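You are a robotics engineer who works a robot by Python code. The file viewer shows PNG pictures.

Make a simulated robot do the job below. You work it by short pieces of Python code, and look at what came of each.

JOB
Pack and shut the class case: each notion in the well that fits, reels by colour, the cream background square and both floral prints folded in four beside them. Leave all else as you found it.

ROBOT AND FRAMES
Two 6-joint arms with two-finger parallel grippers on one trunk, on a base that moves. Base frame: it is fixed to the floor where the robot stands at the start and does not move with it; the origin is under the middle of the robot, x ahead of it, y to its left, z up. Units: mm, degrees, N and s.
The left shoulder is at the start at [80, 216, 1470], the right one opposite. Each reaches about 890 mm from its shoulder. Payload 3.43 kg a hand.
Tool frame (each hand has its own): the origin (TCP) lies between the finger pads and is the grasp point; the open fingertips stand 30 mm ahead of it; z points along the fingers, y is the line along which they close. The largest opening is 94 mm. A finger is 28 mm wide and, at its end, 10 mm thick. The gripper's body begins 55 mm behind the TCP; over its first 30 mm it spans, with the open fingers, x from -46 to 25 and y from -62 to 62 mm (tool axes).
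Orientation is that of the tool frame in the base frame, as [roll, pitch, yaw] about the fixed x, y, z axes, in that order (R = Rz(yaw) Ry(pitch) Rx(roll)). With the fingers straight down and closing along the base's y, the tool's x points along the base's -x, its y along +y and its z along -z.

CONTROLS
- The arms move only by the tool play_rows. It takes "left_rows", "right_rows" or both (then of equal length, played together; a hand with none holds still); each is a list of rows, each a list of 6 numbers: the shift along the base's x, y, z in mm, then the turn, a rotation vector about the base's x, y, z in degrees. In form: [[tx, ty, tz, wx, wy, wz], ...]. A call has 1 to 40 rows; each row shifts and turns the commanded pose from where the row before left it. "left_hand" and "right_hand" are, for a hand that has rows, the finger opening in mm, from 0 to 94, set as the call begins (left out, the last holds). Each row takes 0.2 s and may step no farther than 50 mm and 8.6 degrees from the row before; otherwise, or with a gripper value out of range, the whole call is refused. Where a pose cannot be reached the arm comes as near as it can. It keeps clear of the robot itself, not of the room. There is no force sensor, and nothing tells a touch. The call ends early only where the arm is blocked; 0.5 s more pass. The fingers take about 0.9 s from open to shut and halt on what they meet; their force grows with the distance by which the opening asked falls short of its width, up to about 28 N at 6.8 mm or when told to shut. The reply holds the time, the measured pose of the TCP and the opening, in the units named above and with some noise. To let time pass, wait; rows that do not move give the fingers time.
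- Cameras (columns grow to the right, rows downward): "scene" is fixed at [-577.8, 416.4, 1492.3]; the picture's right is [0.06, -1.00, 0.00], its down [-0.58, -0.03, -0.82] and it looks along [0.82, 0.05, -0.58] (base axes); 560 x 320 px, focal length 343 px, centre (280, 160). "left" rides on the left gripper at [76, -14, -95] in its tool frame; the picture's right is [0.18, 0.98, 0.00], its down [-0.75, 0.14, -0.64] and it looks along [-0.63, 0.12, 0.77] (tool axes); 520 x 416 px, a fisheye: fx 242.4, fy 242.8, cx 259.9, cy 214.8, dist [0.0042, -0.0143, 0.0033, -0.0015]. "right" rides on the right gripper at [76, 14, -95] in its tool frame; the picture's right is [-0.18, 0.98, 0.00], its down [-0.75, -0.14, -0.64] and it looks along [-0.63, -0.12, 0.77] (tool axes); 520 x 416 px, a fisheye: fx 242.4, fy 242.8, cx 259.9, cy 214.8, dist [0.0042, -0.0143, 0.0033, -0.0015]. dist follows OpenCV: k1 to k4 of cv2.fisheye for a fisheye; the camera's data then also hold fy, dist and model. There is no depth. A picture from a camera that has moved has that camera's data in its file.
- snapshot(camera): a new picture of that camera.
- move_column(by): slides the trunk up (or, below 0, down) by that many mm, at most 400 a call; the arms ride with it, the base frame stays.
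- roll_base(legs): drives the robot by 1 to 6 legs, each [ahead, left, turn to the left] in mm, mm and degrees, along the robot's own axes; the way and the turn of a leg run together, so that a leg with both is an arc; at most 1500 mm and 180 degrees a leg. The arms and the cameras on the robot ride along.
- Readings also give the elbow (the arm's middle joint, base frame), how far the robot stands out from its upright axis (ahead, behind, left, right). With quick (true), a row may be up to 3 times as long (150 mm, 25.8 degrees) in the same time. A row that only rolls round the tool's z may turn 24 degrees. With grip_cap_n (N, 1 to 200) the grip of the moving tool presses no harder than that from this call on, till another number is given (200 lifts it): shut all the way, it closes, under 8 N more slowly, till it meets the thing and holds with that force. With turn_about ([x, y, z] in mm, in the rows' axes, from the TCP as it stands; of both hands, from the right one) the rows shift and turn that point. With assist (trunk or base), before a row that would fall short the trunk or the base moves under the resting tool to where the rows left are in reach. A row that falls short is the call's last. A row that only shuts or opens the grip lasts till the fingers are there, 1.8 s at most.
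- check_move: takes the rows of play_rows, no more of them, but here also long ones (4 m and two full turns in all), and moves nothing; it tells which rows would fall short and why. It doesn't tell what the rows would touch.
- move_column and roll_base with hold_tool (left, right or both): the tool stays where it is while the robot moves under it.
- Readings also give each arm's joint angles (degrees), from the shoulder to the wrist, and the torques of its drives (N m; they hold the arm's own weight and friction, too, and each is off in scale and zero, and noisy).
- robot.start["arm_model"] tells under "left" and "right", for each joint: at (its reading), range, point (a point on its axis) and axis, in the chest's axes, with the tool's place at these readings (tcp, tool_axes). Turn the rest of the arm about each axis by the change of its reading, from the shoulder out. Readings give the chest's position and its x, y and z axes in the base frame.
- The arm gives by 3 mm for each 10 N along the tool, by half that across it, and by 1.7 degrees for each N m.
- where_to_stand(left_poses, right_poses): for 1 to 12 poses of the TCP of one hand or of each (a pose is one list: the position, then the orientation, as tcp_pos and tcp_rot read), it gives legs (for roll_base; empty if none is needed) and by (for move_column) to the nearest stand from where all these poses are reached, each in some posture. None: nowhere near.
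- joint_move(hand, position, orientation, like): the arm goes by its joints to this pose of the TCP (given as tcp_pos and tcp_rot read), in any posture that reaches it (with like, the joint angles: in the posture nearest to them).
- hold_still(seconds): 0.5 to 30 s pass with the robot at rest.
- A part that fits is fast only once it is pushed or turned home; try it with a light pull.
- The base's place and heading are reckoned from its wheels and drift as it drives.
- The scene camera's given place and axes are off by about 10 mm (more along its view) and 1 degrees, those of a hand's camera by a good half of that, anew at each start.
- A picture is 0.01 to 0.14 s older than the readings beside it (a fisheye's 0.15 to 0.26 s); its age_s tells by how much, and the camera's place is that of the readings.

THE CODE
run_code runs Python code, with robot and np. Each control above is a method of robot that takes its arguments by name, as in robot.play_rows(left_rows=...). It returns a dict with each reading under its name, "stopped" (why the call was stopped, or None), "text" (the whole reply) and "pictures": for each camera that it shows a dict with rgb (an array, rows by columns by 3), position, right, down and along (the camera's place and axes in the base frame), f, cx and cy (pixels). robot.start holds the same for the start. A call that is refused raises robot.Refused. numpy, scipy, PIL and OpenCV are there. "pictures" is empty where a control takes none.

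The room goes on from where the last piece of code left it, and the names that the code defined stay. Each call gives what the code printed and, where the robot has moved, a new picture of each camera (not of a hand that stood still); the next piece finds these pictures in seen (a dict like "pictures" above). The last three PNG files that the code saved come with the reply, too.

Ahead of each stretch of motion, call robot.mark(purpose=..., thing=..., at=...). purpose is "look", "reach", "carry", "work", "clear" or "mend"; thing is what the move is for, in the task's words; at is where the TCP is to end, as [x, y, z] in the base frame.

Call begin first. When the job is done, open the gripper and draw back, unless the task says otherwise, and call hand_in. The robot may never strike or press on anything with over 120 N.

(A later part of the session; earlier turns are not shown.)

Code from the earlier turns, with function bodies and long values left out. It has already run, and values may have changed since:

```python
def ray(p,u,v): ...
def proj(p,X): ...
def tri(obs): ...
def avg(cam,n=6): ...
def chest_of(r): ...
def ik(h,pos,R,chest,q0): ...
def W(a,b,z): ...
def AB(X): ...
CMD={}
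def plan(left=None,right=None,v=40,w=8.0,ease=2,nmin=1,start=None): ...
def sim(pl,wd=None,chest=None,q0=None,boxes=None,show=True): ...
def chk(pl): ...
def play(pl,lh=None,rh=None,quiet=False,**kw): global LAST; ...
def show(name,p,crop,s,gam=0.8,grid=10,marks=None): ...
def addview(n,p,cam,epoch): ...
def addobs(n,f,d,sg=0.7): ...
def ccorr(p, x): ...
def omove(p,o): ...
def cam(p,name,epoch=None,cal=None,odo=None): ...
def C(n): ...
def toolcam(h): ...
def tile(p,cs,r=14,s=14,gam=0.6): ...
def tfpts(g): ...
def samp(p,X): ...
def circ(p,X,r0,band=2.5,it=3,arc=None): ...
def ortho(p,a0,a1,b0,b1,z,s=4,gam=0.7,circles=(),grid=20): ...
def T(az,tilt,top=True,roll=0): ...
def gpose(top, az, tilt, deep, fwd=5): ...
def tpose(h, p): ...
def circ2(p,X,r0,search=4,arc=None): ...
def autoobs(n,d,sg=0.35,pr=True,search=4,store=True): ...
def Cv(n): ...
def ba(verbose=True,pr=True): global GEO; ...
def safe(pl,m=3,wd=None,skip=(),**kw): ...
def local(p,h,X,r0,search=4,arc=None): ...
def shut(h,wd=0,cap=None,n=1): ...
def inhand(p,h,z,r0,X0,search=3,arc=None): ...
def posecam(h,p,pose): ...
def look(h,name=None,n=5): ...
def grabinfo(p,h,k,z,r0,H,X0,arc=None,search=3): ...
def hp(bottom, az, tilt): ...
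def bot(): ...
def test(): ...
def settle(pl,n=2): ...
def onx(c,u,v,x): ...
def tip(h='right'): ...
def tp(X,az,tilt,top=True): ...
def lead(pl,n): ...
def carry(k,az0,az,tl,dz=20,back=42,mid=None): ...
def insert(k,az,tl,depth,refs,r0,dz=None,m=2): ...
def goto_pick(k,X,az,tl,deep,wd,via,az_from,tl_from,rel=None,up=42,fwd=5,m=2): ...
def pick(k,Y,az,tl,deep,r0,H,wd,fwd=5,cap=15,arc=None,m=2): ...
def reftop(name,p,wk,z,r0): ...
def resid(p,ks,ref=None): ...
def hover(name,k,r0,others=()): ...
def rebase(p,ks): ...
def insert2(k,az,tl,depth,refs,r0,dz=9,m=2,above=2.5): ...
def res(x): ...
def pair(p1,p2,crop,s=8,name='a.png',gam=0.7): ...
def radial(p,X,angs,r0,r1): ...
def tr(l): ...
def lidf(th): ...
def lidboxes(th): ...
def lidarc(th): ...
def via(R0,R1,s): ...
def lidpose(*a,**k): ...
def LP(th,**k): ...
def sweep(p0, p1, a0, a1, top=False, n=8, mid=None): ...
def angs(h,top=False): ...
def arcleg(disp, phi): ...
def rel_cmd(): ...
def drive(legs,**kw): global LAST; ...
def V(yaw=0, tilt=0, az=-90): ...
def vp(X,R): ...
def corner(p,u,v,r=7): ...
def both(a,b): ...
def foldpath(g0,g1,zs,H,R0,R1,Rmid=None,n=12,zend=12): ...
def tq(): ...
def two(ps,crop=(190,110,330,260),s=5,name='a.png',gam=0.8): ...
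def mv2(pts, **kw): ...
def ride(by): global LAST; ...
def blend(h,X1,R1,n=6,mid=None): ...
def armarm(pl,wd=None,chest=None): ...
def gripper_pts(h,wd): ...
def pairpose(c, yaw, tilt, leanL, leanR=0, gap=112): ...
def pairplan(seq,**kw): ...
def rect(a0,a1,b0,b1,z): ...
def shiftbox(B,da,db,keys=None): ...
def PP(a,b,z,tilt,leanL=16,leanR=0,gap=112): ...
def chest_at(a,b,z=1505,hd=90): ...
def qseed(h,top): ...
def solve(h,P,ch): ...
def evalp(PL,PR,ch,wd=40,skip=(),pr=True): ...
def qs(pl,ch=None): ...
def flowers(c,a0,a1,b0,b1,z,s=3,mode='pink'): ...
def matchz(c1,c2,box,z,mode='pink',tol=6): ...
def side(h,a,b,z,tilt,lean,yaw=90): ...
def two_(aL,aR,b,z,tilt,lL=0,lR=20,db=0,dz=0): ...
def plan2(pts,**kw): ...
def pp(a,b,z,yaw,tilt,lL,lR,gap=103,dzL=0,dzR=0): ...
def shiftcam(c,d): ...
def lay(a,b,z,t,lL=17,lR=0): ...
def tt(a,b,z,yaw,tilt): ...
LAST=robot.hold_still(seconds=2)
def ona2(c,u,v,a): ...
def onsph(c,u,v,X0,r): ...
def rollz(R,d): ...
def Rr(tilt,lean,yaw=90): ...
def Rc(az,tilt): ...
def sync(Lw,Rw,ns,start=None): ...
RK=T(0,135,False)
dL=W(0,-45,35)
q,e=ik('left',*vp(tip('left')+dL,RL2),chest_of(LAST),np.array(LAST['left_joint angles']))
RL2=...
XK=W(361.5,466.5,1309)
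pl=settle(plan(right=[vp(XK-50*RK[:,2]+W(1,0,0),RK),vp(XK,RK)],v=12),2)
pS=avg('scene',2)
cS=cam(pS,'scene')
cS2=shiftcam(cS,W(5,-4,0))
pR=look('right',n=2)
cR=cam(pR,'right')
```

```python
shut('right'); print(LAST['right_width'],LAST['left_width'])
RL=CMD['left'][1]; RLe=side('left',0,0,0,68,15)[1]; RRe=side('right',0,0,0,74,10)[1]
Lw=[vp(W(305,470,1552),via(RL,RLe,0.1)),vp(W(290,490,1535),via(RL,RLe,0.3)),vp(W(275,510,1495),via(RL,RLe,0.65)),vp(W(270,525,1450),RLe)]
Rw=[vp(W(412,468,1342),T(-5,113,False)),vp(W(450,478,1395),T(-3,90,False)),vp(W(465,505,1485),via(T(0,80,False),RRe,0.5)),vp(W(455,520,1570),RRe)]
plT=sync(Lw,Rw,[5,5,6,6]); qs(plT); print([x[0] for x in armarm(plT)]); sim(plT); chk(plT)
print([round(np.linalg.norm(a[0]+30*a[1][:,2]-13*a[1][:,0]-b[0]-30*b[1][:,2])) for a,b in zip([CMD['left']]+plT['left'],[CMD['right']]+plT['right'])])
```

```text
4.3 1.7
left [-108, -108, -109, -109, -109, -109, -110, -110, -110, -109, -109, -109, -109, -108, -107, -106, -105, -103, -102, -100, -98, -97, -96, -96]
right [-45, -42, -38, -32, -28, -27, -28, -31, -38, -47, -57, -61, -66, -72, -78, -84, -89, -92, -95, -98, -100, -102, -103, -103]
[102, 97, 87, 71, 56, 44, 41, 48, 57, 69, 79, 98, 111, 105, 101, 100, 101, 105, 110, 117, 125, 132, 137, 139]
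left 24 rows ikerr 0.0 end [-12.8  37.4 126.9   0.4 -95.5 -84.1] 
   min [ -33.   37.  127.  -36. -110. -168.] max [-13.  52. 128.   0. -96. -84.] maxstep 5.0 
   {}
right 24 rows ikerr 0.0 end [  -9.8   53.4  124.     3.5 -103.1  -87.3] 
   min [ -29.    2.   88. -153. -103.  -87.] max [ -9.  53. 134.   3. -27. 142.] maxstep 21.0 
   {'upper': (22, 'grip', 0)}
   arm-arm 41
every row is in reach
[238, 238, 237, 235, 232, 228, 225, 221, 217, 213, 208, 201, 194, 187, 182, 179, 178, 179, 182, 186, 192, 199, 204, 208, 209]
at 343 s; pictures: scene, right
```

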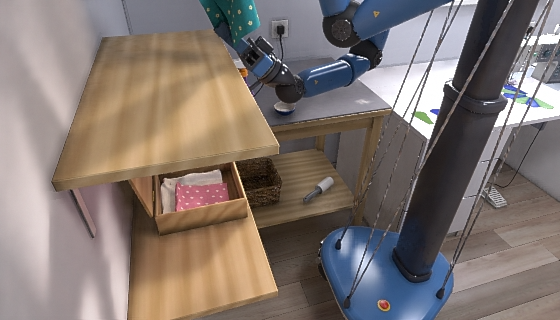

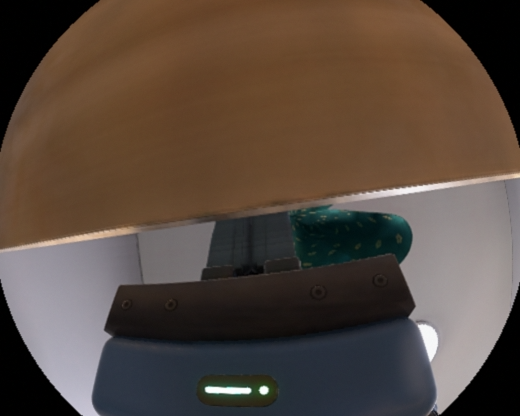

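```python
r=robot.snapshot(camera='right'); print(r.get('right_width'))
robot.mark(purpose='mend',thing='teal floral print: hang it from its corner',at=W(460,492,1578).round().tolist())
play(settle(safe(plT),1))
pS=avg('scene',2); cS=cam(pS,'scene'); cS2=shiftcam(cS,W(5,-4,0)); show('a.png',cS2,(140,0,300,90),8,gam=0.7)
```

```text
None
left 24 rows ik 0.0 min [ -33.   37.  127.  -36. -110. -168.] max [-13.  52. 128.   0. -96. -84.] {}
right 24 rows ik 0.0 min [ -29.    2.   88. -153. -103.  -87.] max [ -9.  53. 134.   3. -27. 142.] {}
left ab [ 259.3  504.3 1458.1] err [-2.9  6.1 -2.8] 0.5 deg w 1.8 q [-12.1  37.4 126.    1.5 -94.9 -84.3]
right ab [ 458.2  495.6 1575.2] err [-2.   4.  -2.9] 0.2 deg w 1.6 q [  -9.8   52.8  123.5    3.5 -101.8  -87.4]
t 348.6 stopped None chest z 1504.7
at 350 s; pictures: scene, right, left, a.png
```

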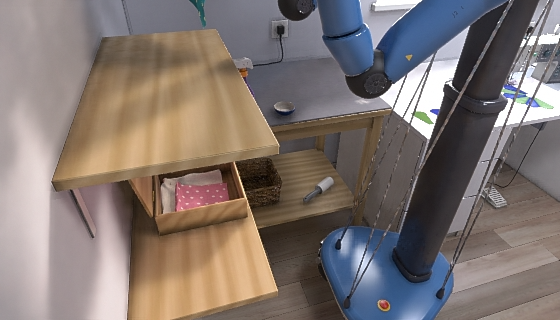

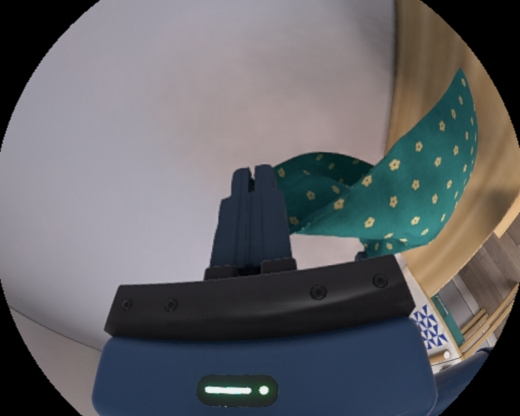

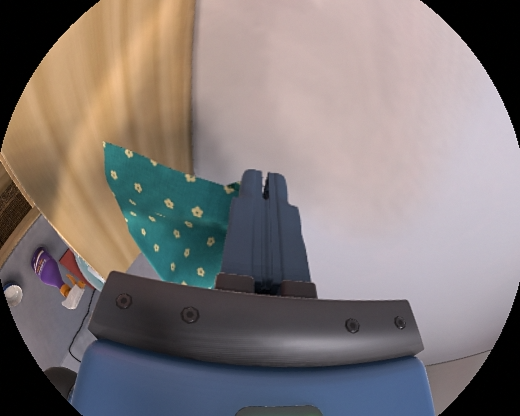

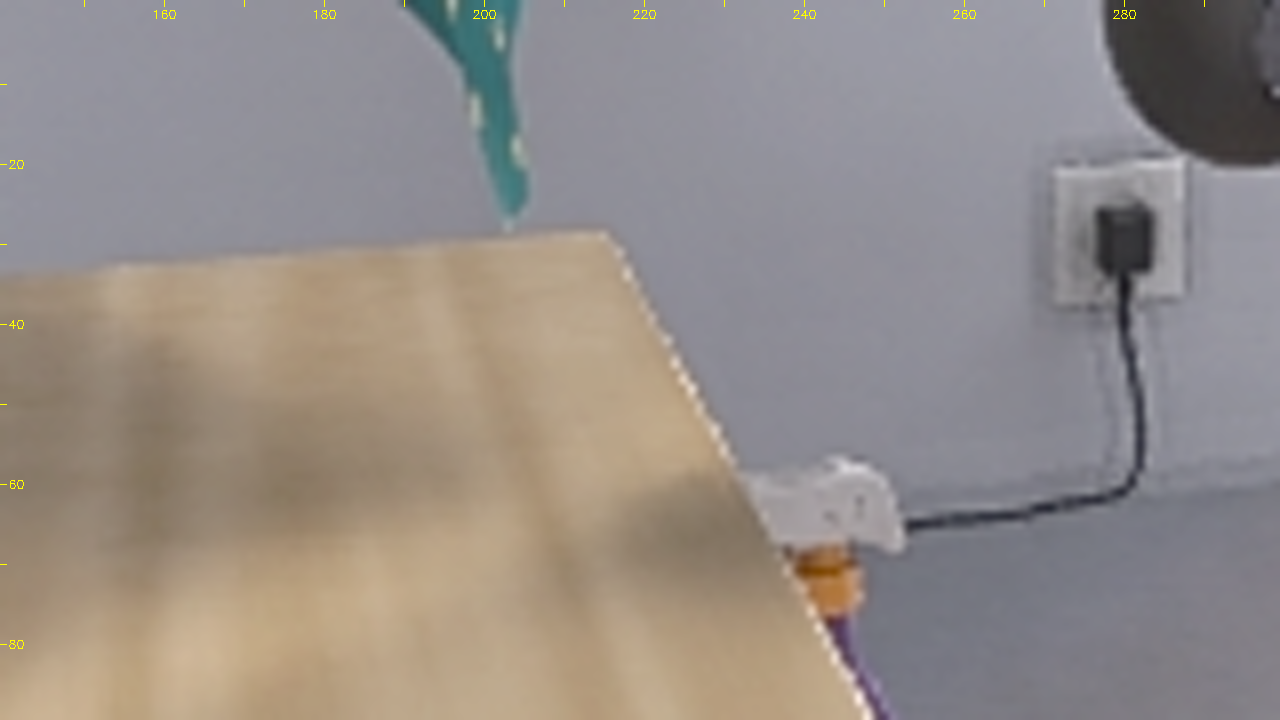

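```python
robot.mark(purpose='mend',thing='teal floral print: take the neighbouring corner',at=W(400,490,1330).round().tolist())
pl=settle(plan(left=[side('left',262,485,1452,72,22),side('left',285,452,1410,78,36),side('left',318,455,1372,82,46)],v=26,w=7),4); safe(pl,wd={'left':30}); chk(pl)
play({'left':[CMD['left']]},lh=30,quiet=True); play(pl)
pS=avg('scene',2); cS=cam(pS,'scene'); cS2=shiftcam(cS,W(5,-4,0)); show('a.png',cS2,(140,0,260,80),10,gam=0.7,grid=5)
```

```text
left 12 rows ik 0.0 min [ -12.   13.  128.    2.  -95. -108.] max [ -4.  37. 138.  43. -68. -84.] {}
every row is in reach
left ab [ 294.6  439.8 1372.1] err [-1.8  5.5 -2.8] 0.3 deg w 29.8 q [  -3.3   13.7  129.1   44.1  -67.6 -109.1]
right ab [ 458.3  495.8 1575. ] err [-1.9  4.2 -3.1] 0.3 deg w 1.6 q [  -9.8   52.7  123.5    3.5 -101.8  -87.3]
t 353.5 stopped None chest z 1504.7
at 355 s; pictures: scene, left, a.png
```

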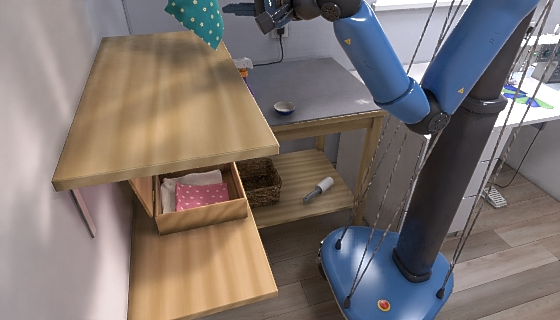

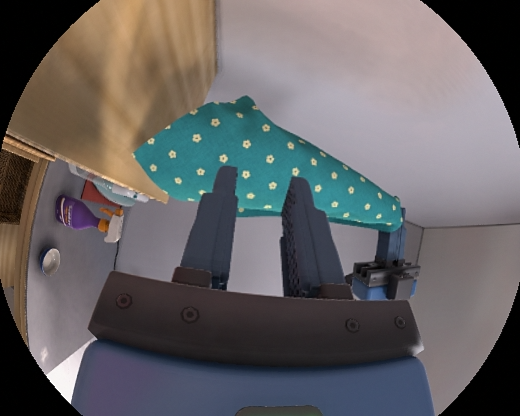

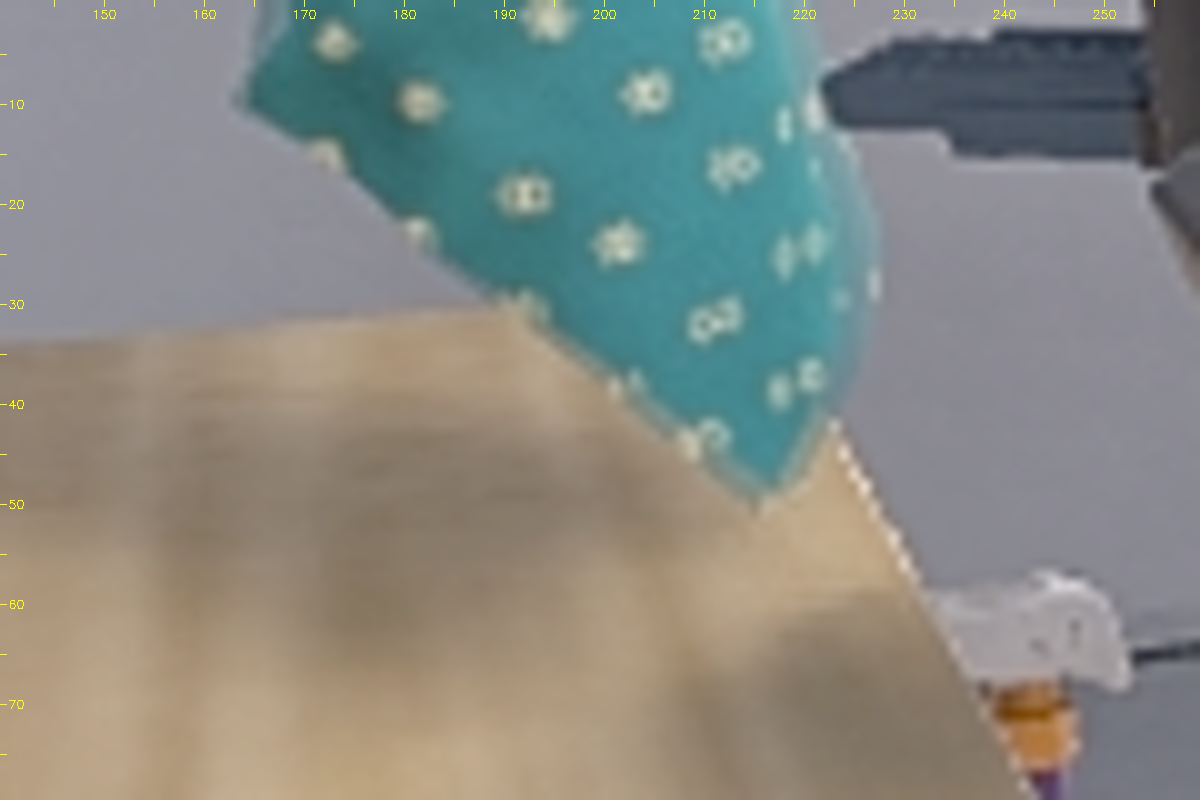

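```python
LAST=robot.hold_still(seconds=2.5)
pS=avg('scene',3); cS=cam(pS,'scene'); cS2=shiftcam(cS,W(5,-4,0)); show('a.png',cS2,(140,0,260,80),10,gam=0.7,grid=5)
pR=look('right',n=3); cR=cam(pR,'right'); pL=look('left',n=3); cL=cam(pL,'left')
show('b.png',cL,(115,80,435,260),4.6,gam=0.7); show('c.png',cR,(230,60,510,310),4.5,gam=0.6)
```

```text
cam-tool err [-2.07  3.34 -5.26] [0.25 0.1  0.01]
 cam-tool err [-3.29  3.87 -2.68] [-0.15 -0.02 -0.15]
at 361 s; pictures: scene, a.png, b.png, c.png
```

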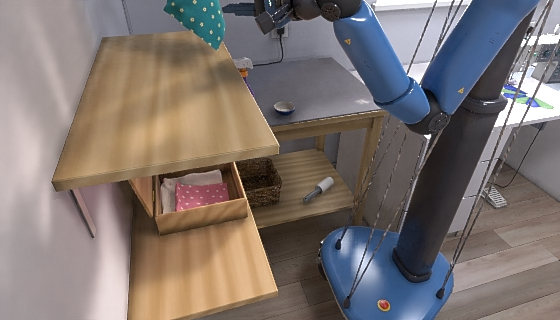

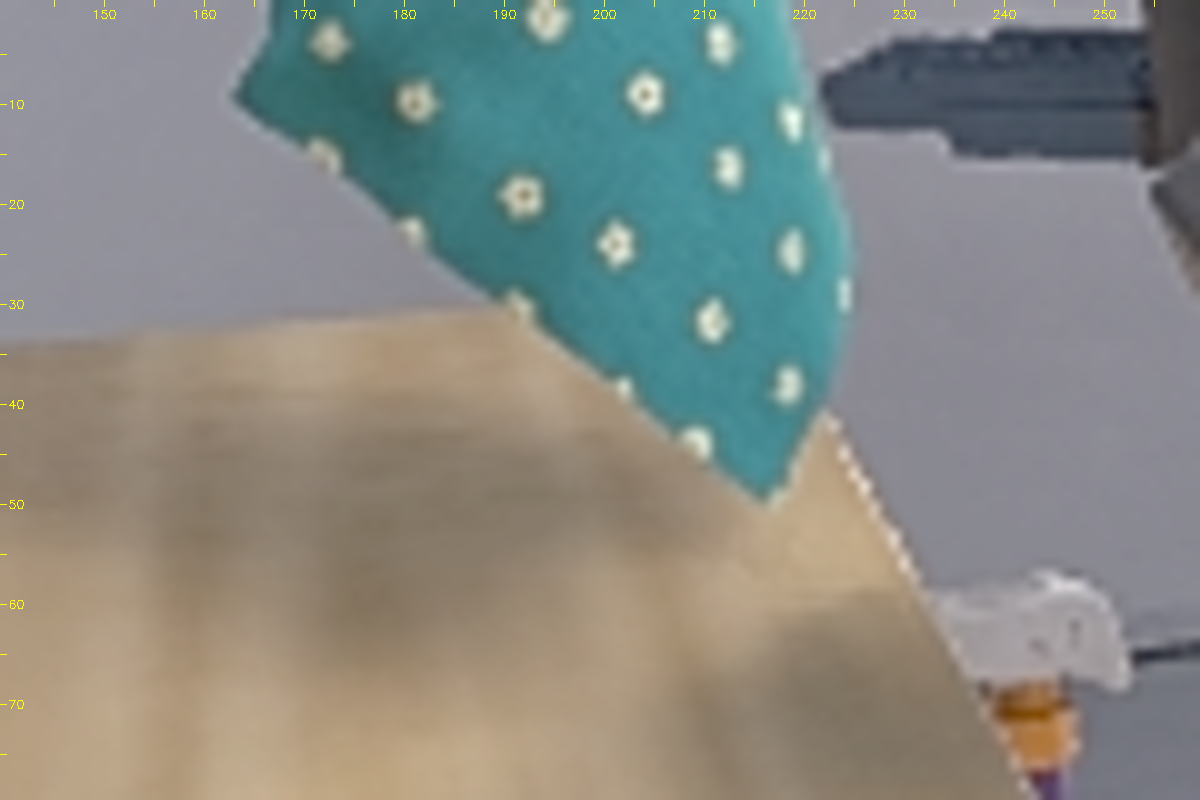

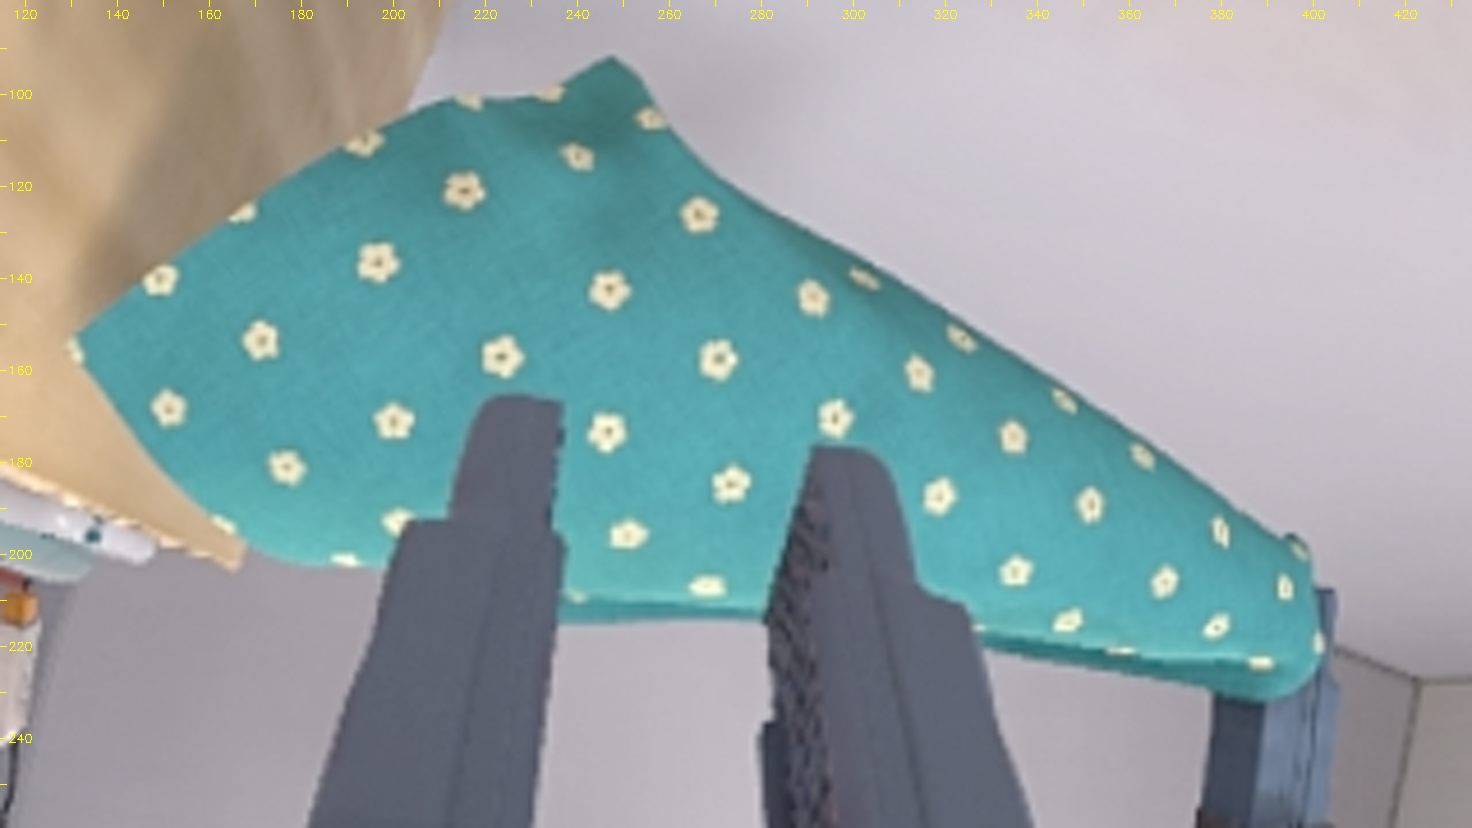

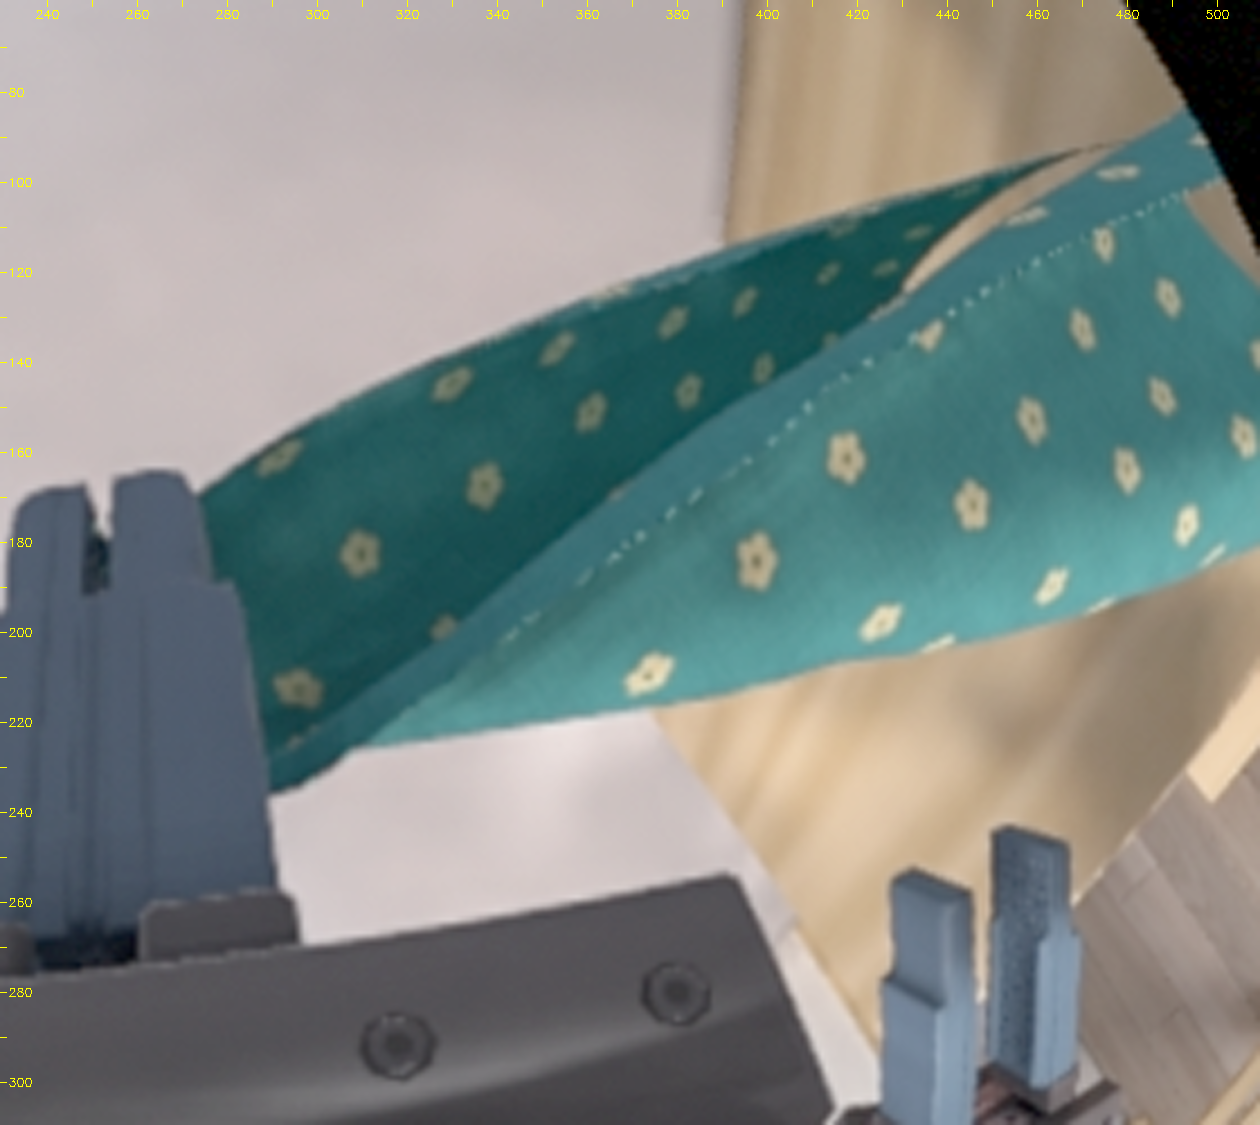

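```python
def onsph2(c,u,v,X0,r):
    o,d=ray(c,u,v); w=o-X0; bq=w@d; t=-bq+np.sqrt(bq*bq-(w@w-r*r)); return o+t*d
Rp,RR=CMD['right']; X0=tip('right')-15*RR[:,2]-13*RR[:,0]
for nm,u,v,r in (('K3',493,102,250),('K2',477,91,232),('hem',460,118,185),('hem',420,141,125),('sh',510,123,250),('flap',505,156,235),('flap',488,148,215)):
    X=onsph2(cR,u,v,X0,r); print(nm,AB(X),np.ravel(proj(cL,X)).round(),np.ravel(proj(cS2,X)).round())
for o in ([(cS2,216,50),(cL,130,153)],[(cS2,163,9.5),(cL,247,92)],[(cS2,224,29),(cL,189,201)],[(cS2,219,11.5),(cL,251,196)]):
    X,r=tri(o); print(AB(X),r)
print(AB(LAST['right_elbow']),AB(LAST['left_elbow']))
show('c.png',cR,(400,40,520,230),7,gam=0.6)
```

```text
K3 [ 482.7  500.7 1327.6] [221. 169.] [195.   2.]
K2 [ 488.7  513.9 1347.1] [239. 165.] [187.  -7.]
hem [ 470.1  504.  1391.4] [271. 178.] [190. -28.]
hem [ 462.2  500.8 1450.9] [316. 193.] [187. -61.]
sh [ 475.   474.9 1328.2] [216. 187.] [206.   2.]
flap [ 447.3  463.  1343.2] [224. 196.] [212.  -3.]
flap [ 449.3  478.5 1361.2] [243. 187.] [204. -12.]
[ 402.   472.6 1239.9] [0.4, 0.4]
[ 404.9  572.9 1333.7] [1.6, 1.6]
[ 392.8  447.4 1302.9] [15.7, 15.7]
[ 312.3  460.  1355.1] [16.3, 16.3]
[ 500.5  245.  1316.3] [ 122.2   76.  1161. ]
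at 361 s; pictures: c.png
```

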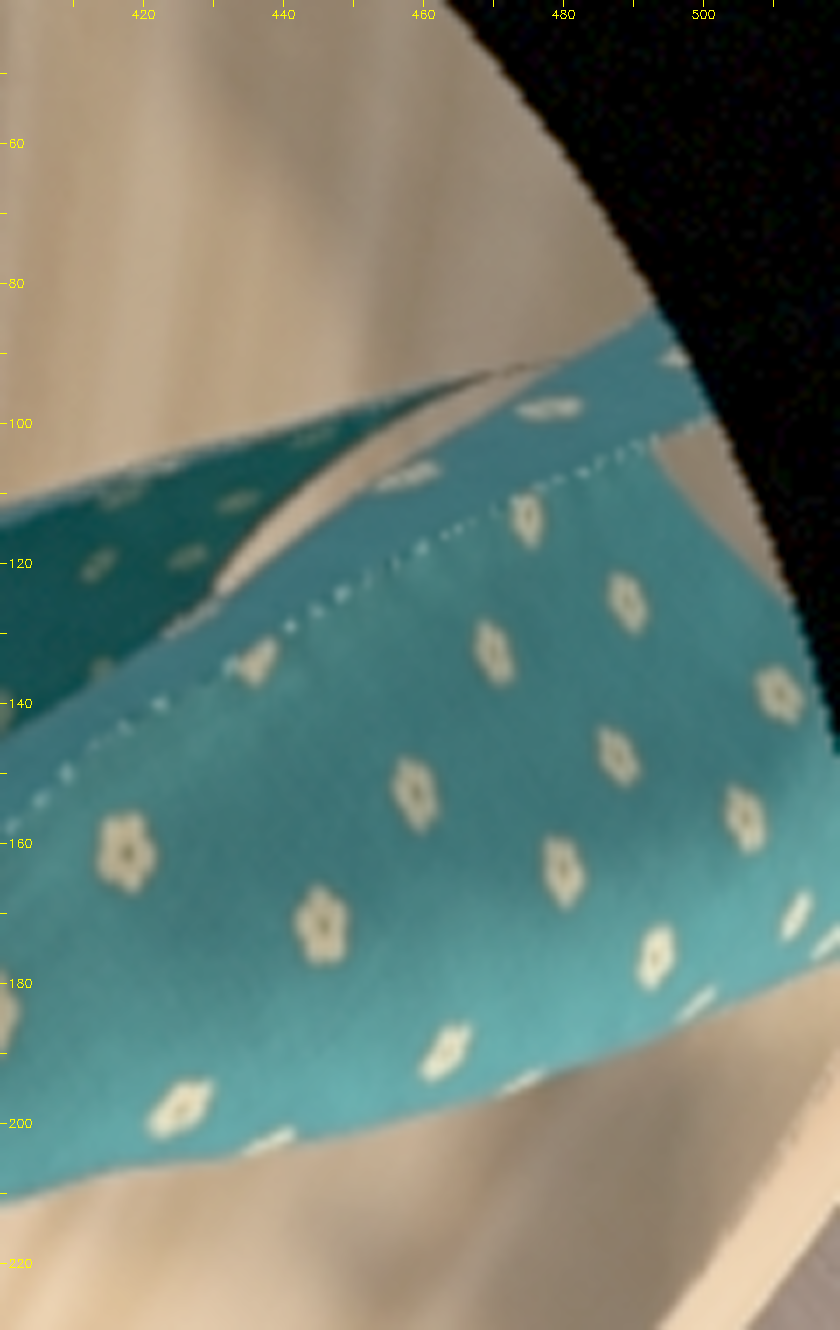

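```python
Lw=[side('left',265,405,1345,76,42),side('left',235,385,1250,72,36),side('left',225,375,1120,68,32),side('left',228,370,1010,66,32)]
Rw=[side('right',415,440,1585,80,6),side('right',388,385,1510,76,2),side('right',385,378,1350,56,2),side('right',385,380,1205,30,2)]
pl=settle(sync(Lw,Rw,[4,4,5,6]),3); qs(pl); print([x[0] for x in armarm(pl)]); sim(pl); chk(pl)
```

```text
left [-68, -70, -72, -73, -75, -74, -72, -69, -65, -62, -58, -54, -51, -48, -46, -44, -42, -40, -39, -39, -38, -38, -38, -38]
right [-104, -105, -107, -108, -109, -111, -112, -111, -109, -111, -111, -111, -111, -111, -112, -113, -114, -114, (-115, 1), (-115, 2), (-115, 3), (-115, 3), (-115, 3), (-115, 3)]
[175, 173, 168, 161, 154, 147, 144, 150, 161, 173, 185, 199, 203, 202, 203, 203, 203, 203, 200, 198, 198, 198, 198, 198]
left 24 rows ikerr 0.0 end [   4.2  -19.1  105.1   62.1  -38.3 -146.6] 
   min [  -4.  -20.  105.   43.  -75. -147.] max [   6.   13.  141.   62.  -38. -104.] maxstep 4.0 
   {'upper': (50, 'grip', 9)}
right 24 rows ikerr 2.8 end [ -27.    17.2  127.2  -11.  -115.   -73.7] 
   min [ -36.   17.  125.  -32. -115.  -94.] max [ -10.   53.  146.    3. -104.  -74.] maxstep 6.0 
   {'upper': (57, 'grip', 19)}
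   arm-arm 144
every row is in reach
at 361 s; pictures: scene
```

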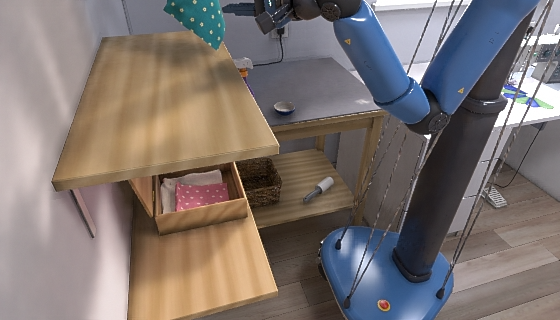

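```python
Lw=[side('left',265,405,1345,76,42),side('left',238,388,1250,70,34),side('left',232,378,1110,60,30),side('left',235,372,985,55,30)]
Rw=[side('right',415,440,1585,80,6),side('right',388,385,1510,76,2),side('right',385,378,1345,57,2),side('right',385,378,1190,32,2)]
pl=settle(sync(Lw,Rw,[5,5,6,7]),4); safe(pl); chk(pl); play(pl)
LAST=robot.hold_still(seconds=2)
pS=avg('scene',3); cS=cam(pS,'scene'); cS2=shiftcam(cS,W(5,-4,0)); show('a.png',cS2,(210,50,330,210),7,gam=0.7)
pR=look('right',n=2); cR=cam(pR,'right'); pL=look('left',n=2); cL=cam(pL,'left')
show('b.png',cL,(100,70,440,300),4.2,gam=0.7); show('c.png',cR,(200,30,460,290),4,gam=0.6)
```

```text
left 29 rows ik 0.0 min [  -4.  -18.  105.   37.  -75. -125.] max [   4.   13.  142.   45.  -42. -104.] {}
right 29 rows ik 0.0 min [ -36.   14.  125.  -32. -112.  -94.] max [ -10.   53.  146.    3. -103.  -73.] {}
every row is in reach
left ab [217.4 356.3 997.2] err [-2.6  5.5 -2.7] 0.4 deg w 29.8 q [   1.6  -15.7  104.    45.4  -42.9 -125.9]
right ab [ 385.3  366.1 1210.8] err [-0.8  4.  -4.6] 0.4 deg w 1.6 q [ -27.6   14.3  126.5  -11.9 -109.9  -73.1]
t 367.1 stopped None chest z 1504.7
 cam-tool err [-1.64  4.99 -4.81] [ 0.12 -0.23  0.06]
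 cam-tool err [-3.41  4.54 -2.84] [-0.25  0.07 -0.11]
at 370 s; pictures: scene, right, left, a.png, b.png, c.png
```

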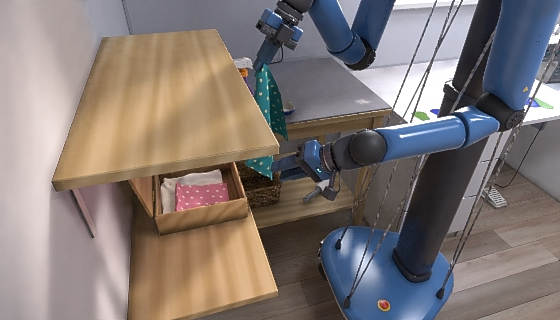

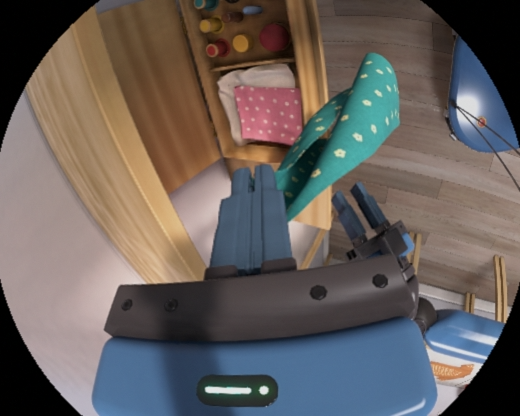

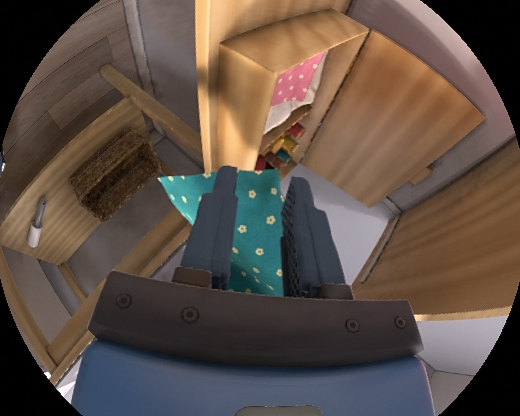

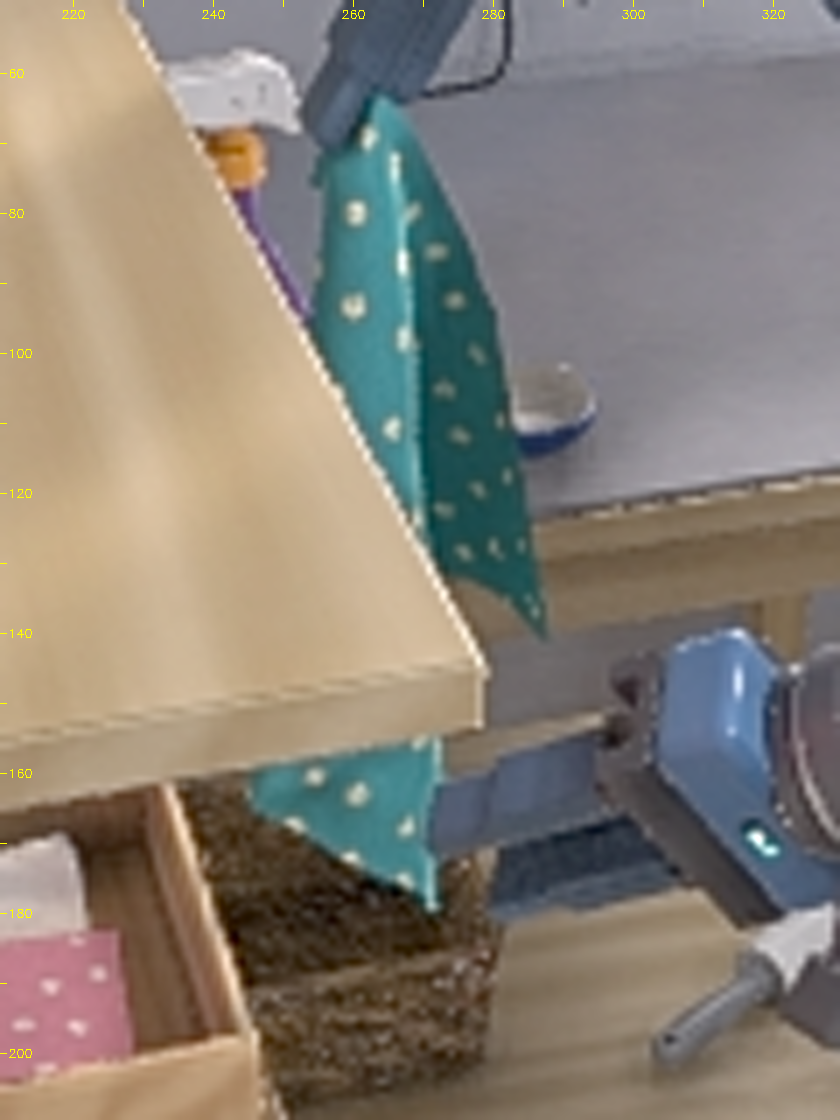

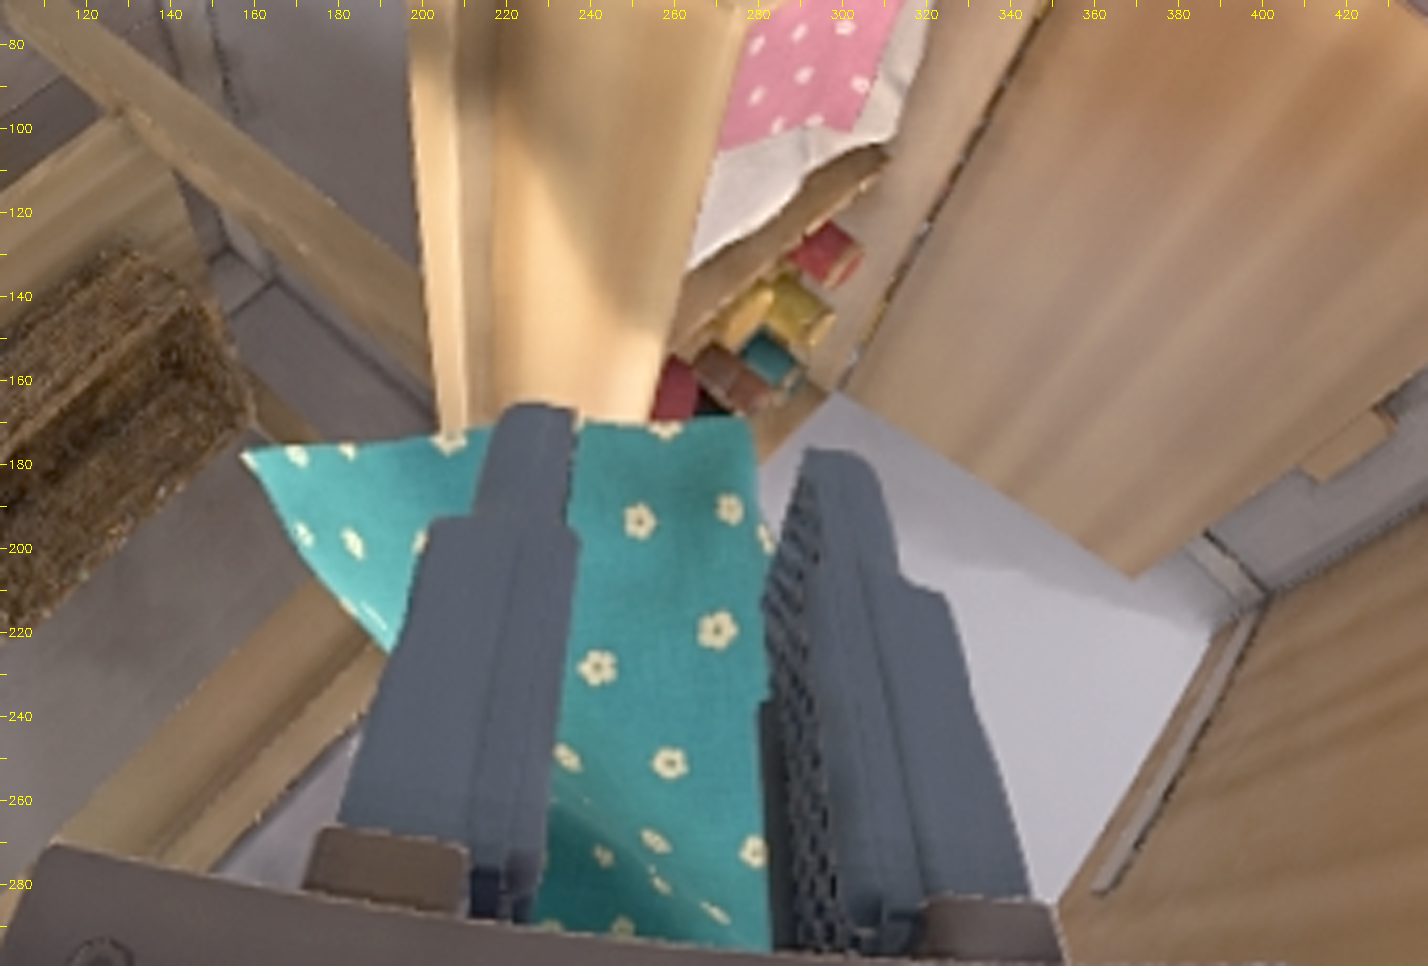

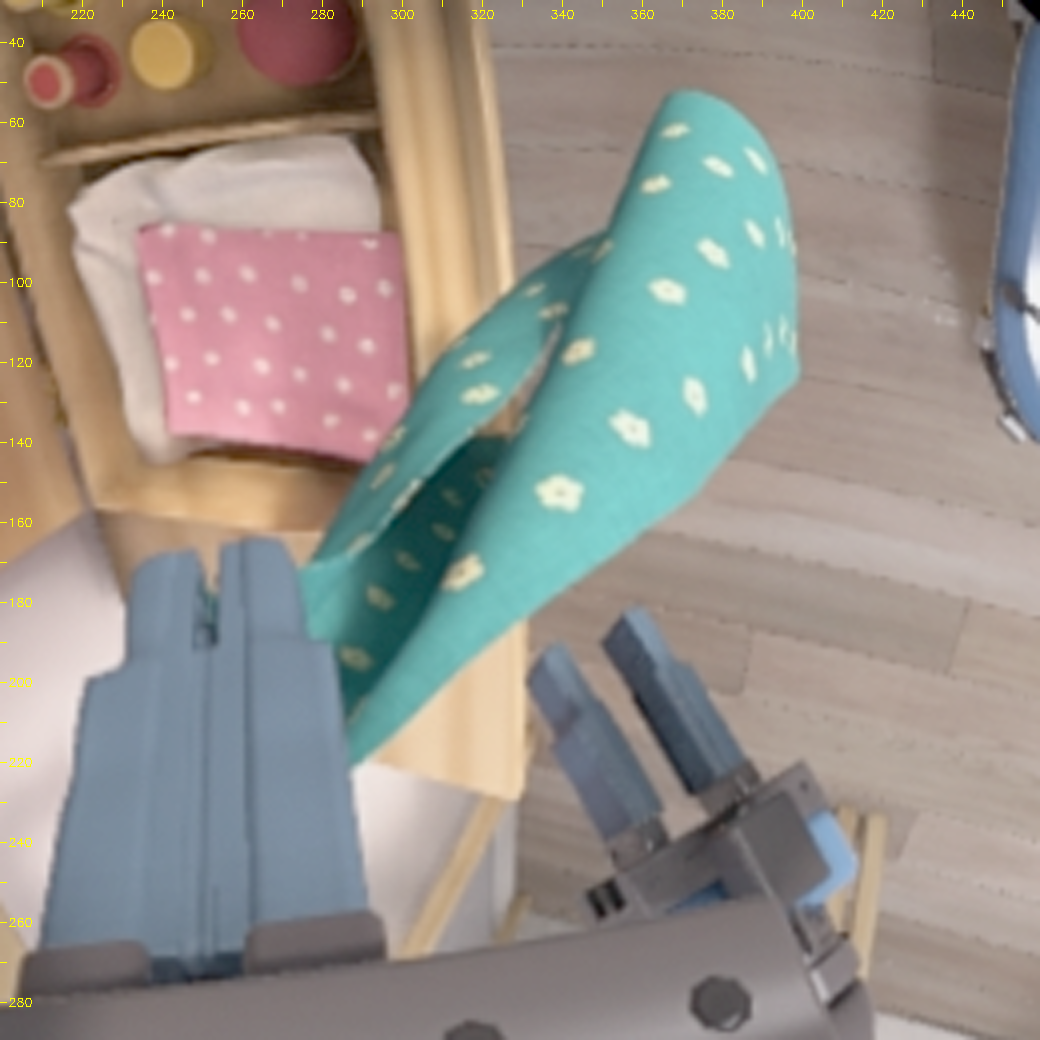

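```python
show('a.png',cS2,(255,90,305,150),16,gam=0.6,grid=5); show('c.png',cR,(340,40,420,170),8,gam=0.6,grid=5)
X,r=tri([(cS2,287.5,141),(cR,399.5,122)]); print('K3',AB(X),r,np.linalg.norm(X-tip('right'))); K3=X
def edgepts(c1,uvs,c2,p,q):
    o2,d2=ray(c2,*p); _,d3=ray(c2,*q); n=np.cross(d2,d3); out=[]
    for u,v in uvs:
        o,d=ray(c1,u,v); out.append(o+(o2-o)@n/(d@n)*d)
    return np.array(out)
print('hem',AB(edgepts(cR,[(393,129),(386,137),(376,150)],cS2,(287.5,141),(283,113))))
print('short',AB(edgepts(cR,[(398.5,112),(398.5,100),(397.5,88)],cS2,(287.5,141),(280,133.5))))
```

```text
K3 [358.1 304.1 986.7] [2.7, 2.7] 218.04152305498118
hem [[ 343.8  309.3  980.8]
 [ 351.6  315.  1026.7]
 [ 355.6  321.  1069.9]]
short [[368.2 303.8 980.6]
 [383.2 304.7 978.2]
 [398.2 306.6 977. ]]
at 370 s; pictures: a.png, c.png
```

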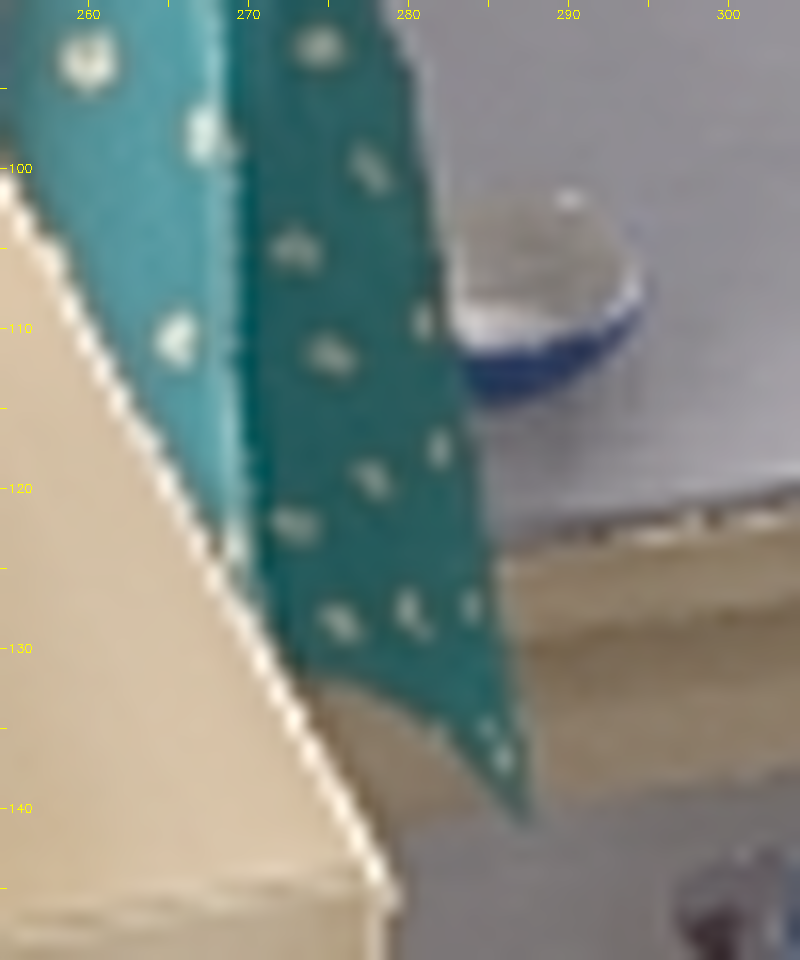

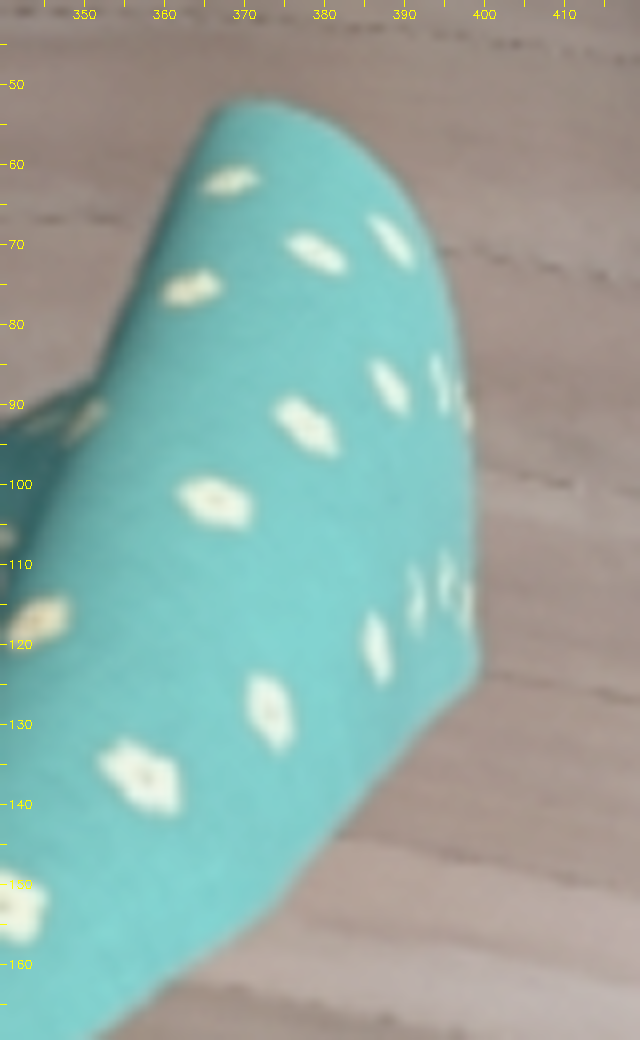

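```python
robot.mark(purpose='mend',thing='teal floral print: take the neighbouring corner',at=W(353,306,1003).round().tolist())
RK3=side('left',0,0,0,-6,76)[1]
pl=settle(plan(left=blend('left',W(322,303,1008),RK3,6,W(-12,-12,0)),v=30,w=8),2); qs(pl); safe(pl); chk(pl); print(min(x[0] for x in armarm(pl))); play(pl)
pS=avg('scene',2); cS=cam(pS,'scene'); cS2=shiftcam(cS,W(5,-4,0)); show('a.png',cS2,(240,70,340,190),9,gam=0.7,grid=5,marks=[K3])
pL=look('left',n=2); cL=cam(pL,'left'); show('b.png',cL,(170,70,350,250),6,gam=0.7,marks=[K3])
```

```text
left [-44, -51, -58, -65, -71, -77, -81, -85, -88, -90, -92, -92, -92, -92]
left 14 rows ik 0.0 min [   1.  -16.   82.   45.  -92. -124.] max [  9.   1. 106.  76. -44. -92.] {}
every row is in reach
169
left ab [ 290.5  309.3 1013. ] err [-2.4  5.5 -2.2] 0.6 deg w 29.8 q [  5.8   2.   79.7  75.7 -92.6 -92.7]
right ab [ 385.2  366.  1210.9] err [-0.9  3.9 -4.5] 0.4 deg w 1.6 q [ -27.6   14.3  126.5  -11.9 -109.9  -73.1]
t 372.4 stopped None chest z 1504.7
 cam-tool err [-3.78  3.99 -2.93] [-0.34 -0.02 -0.43]
at 373 s; pictures: scene, left, a.png, b.png
```

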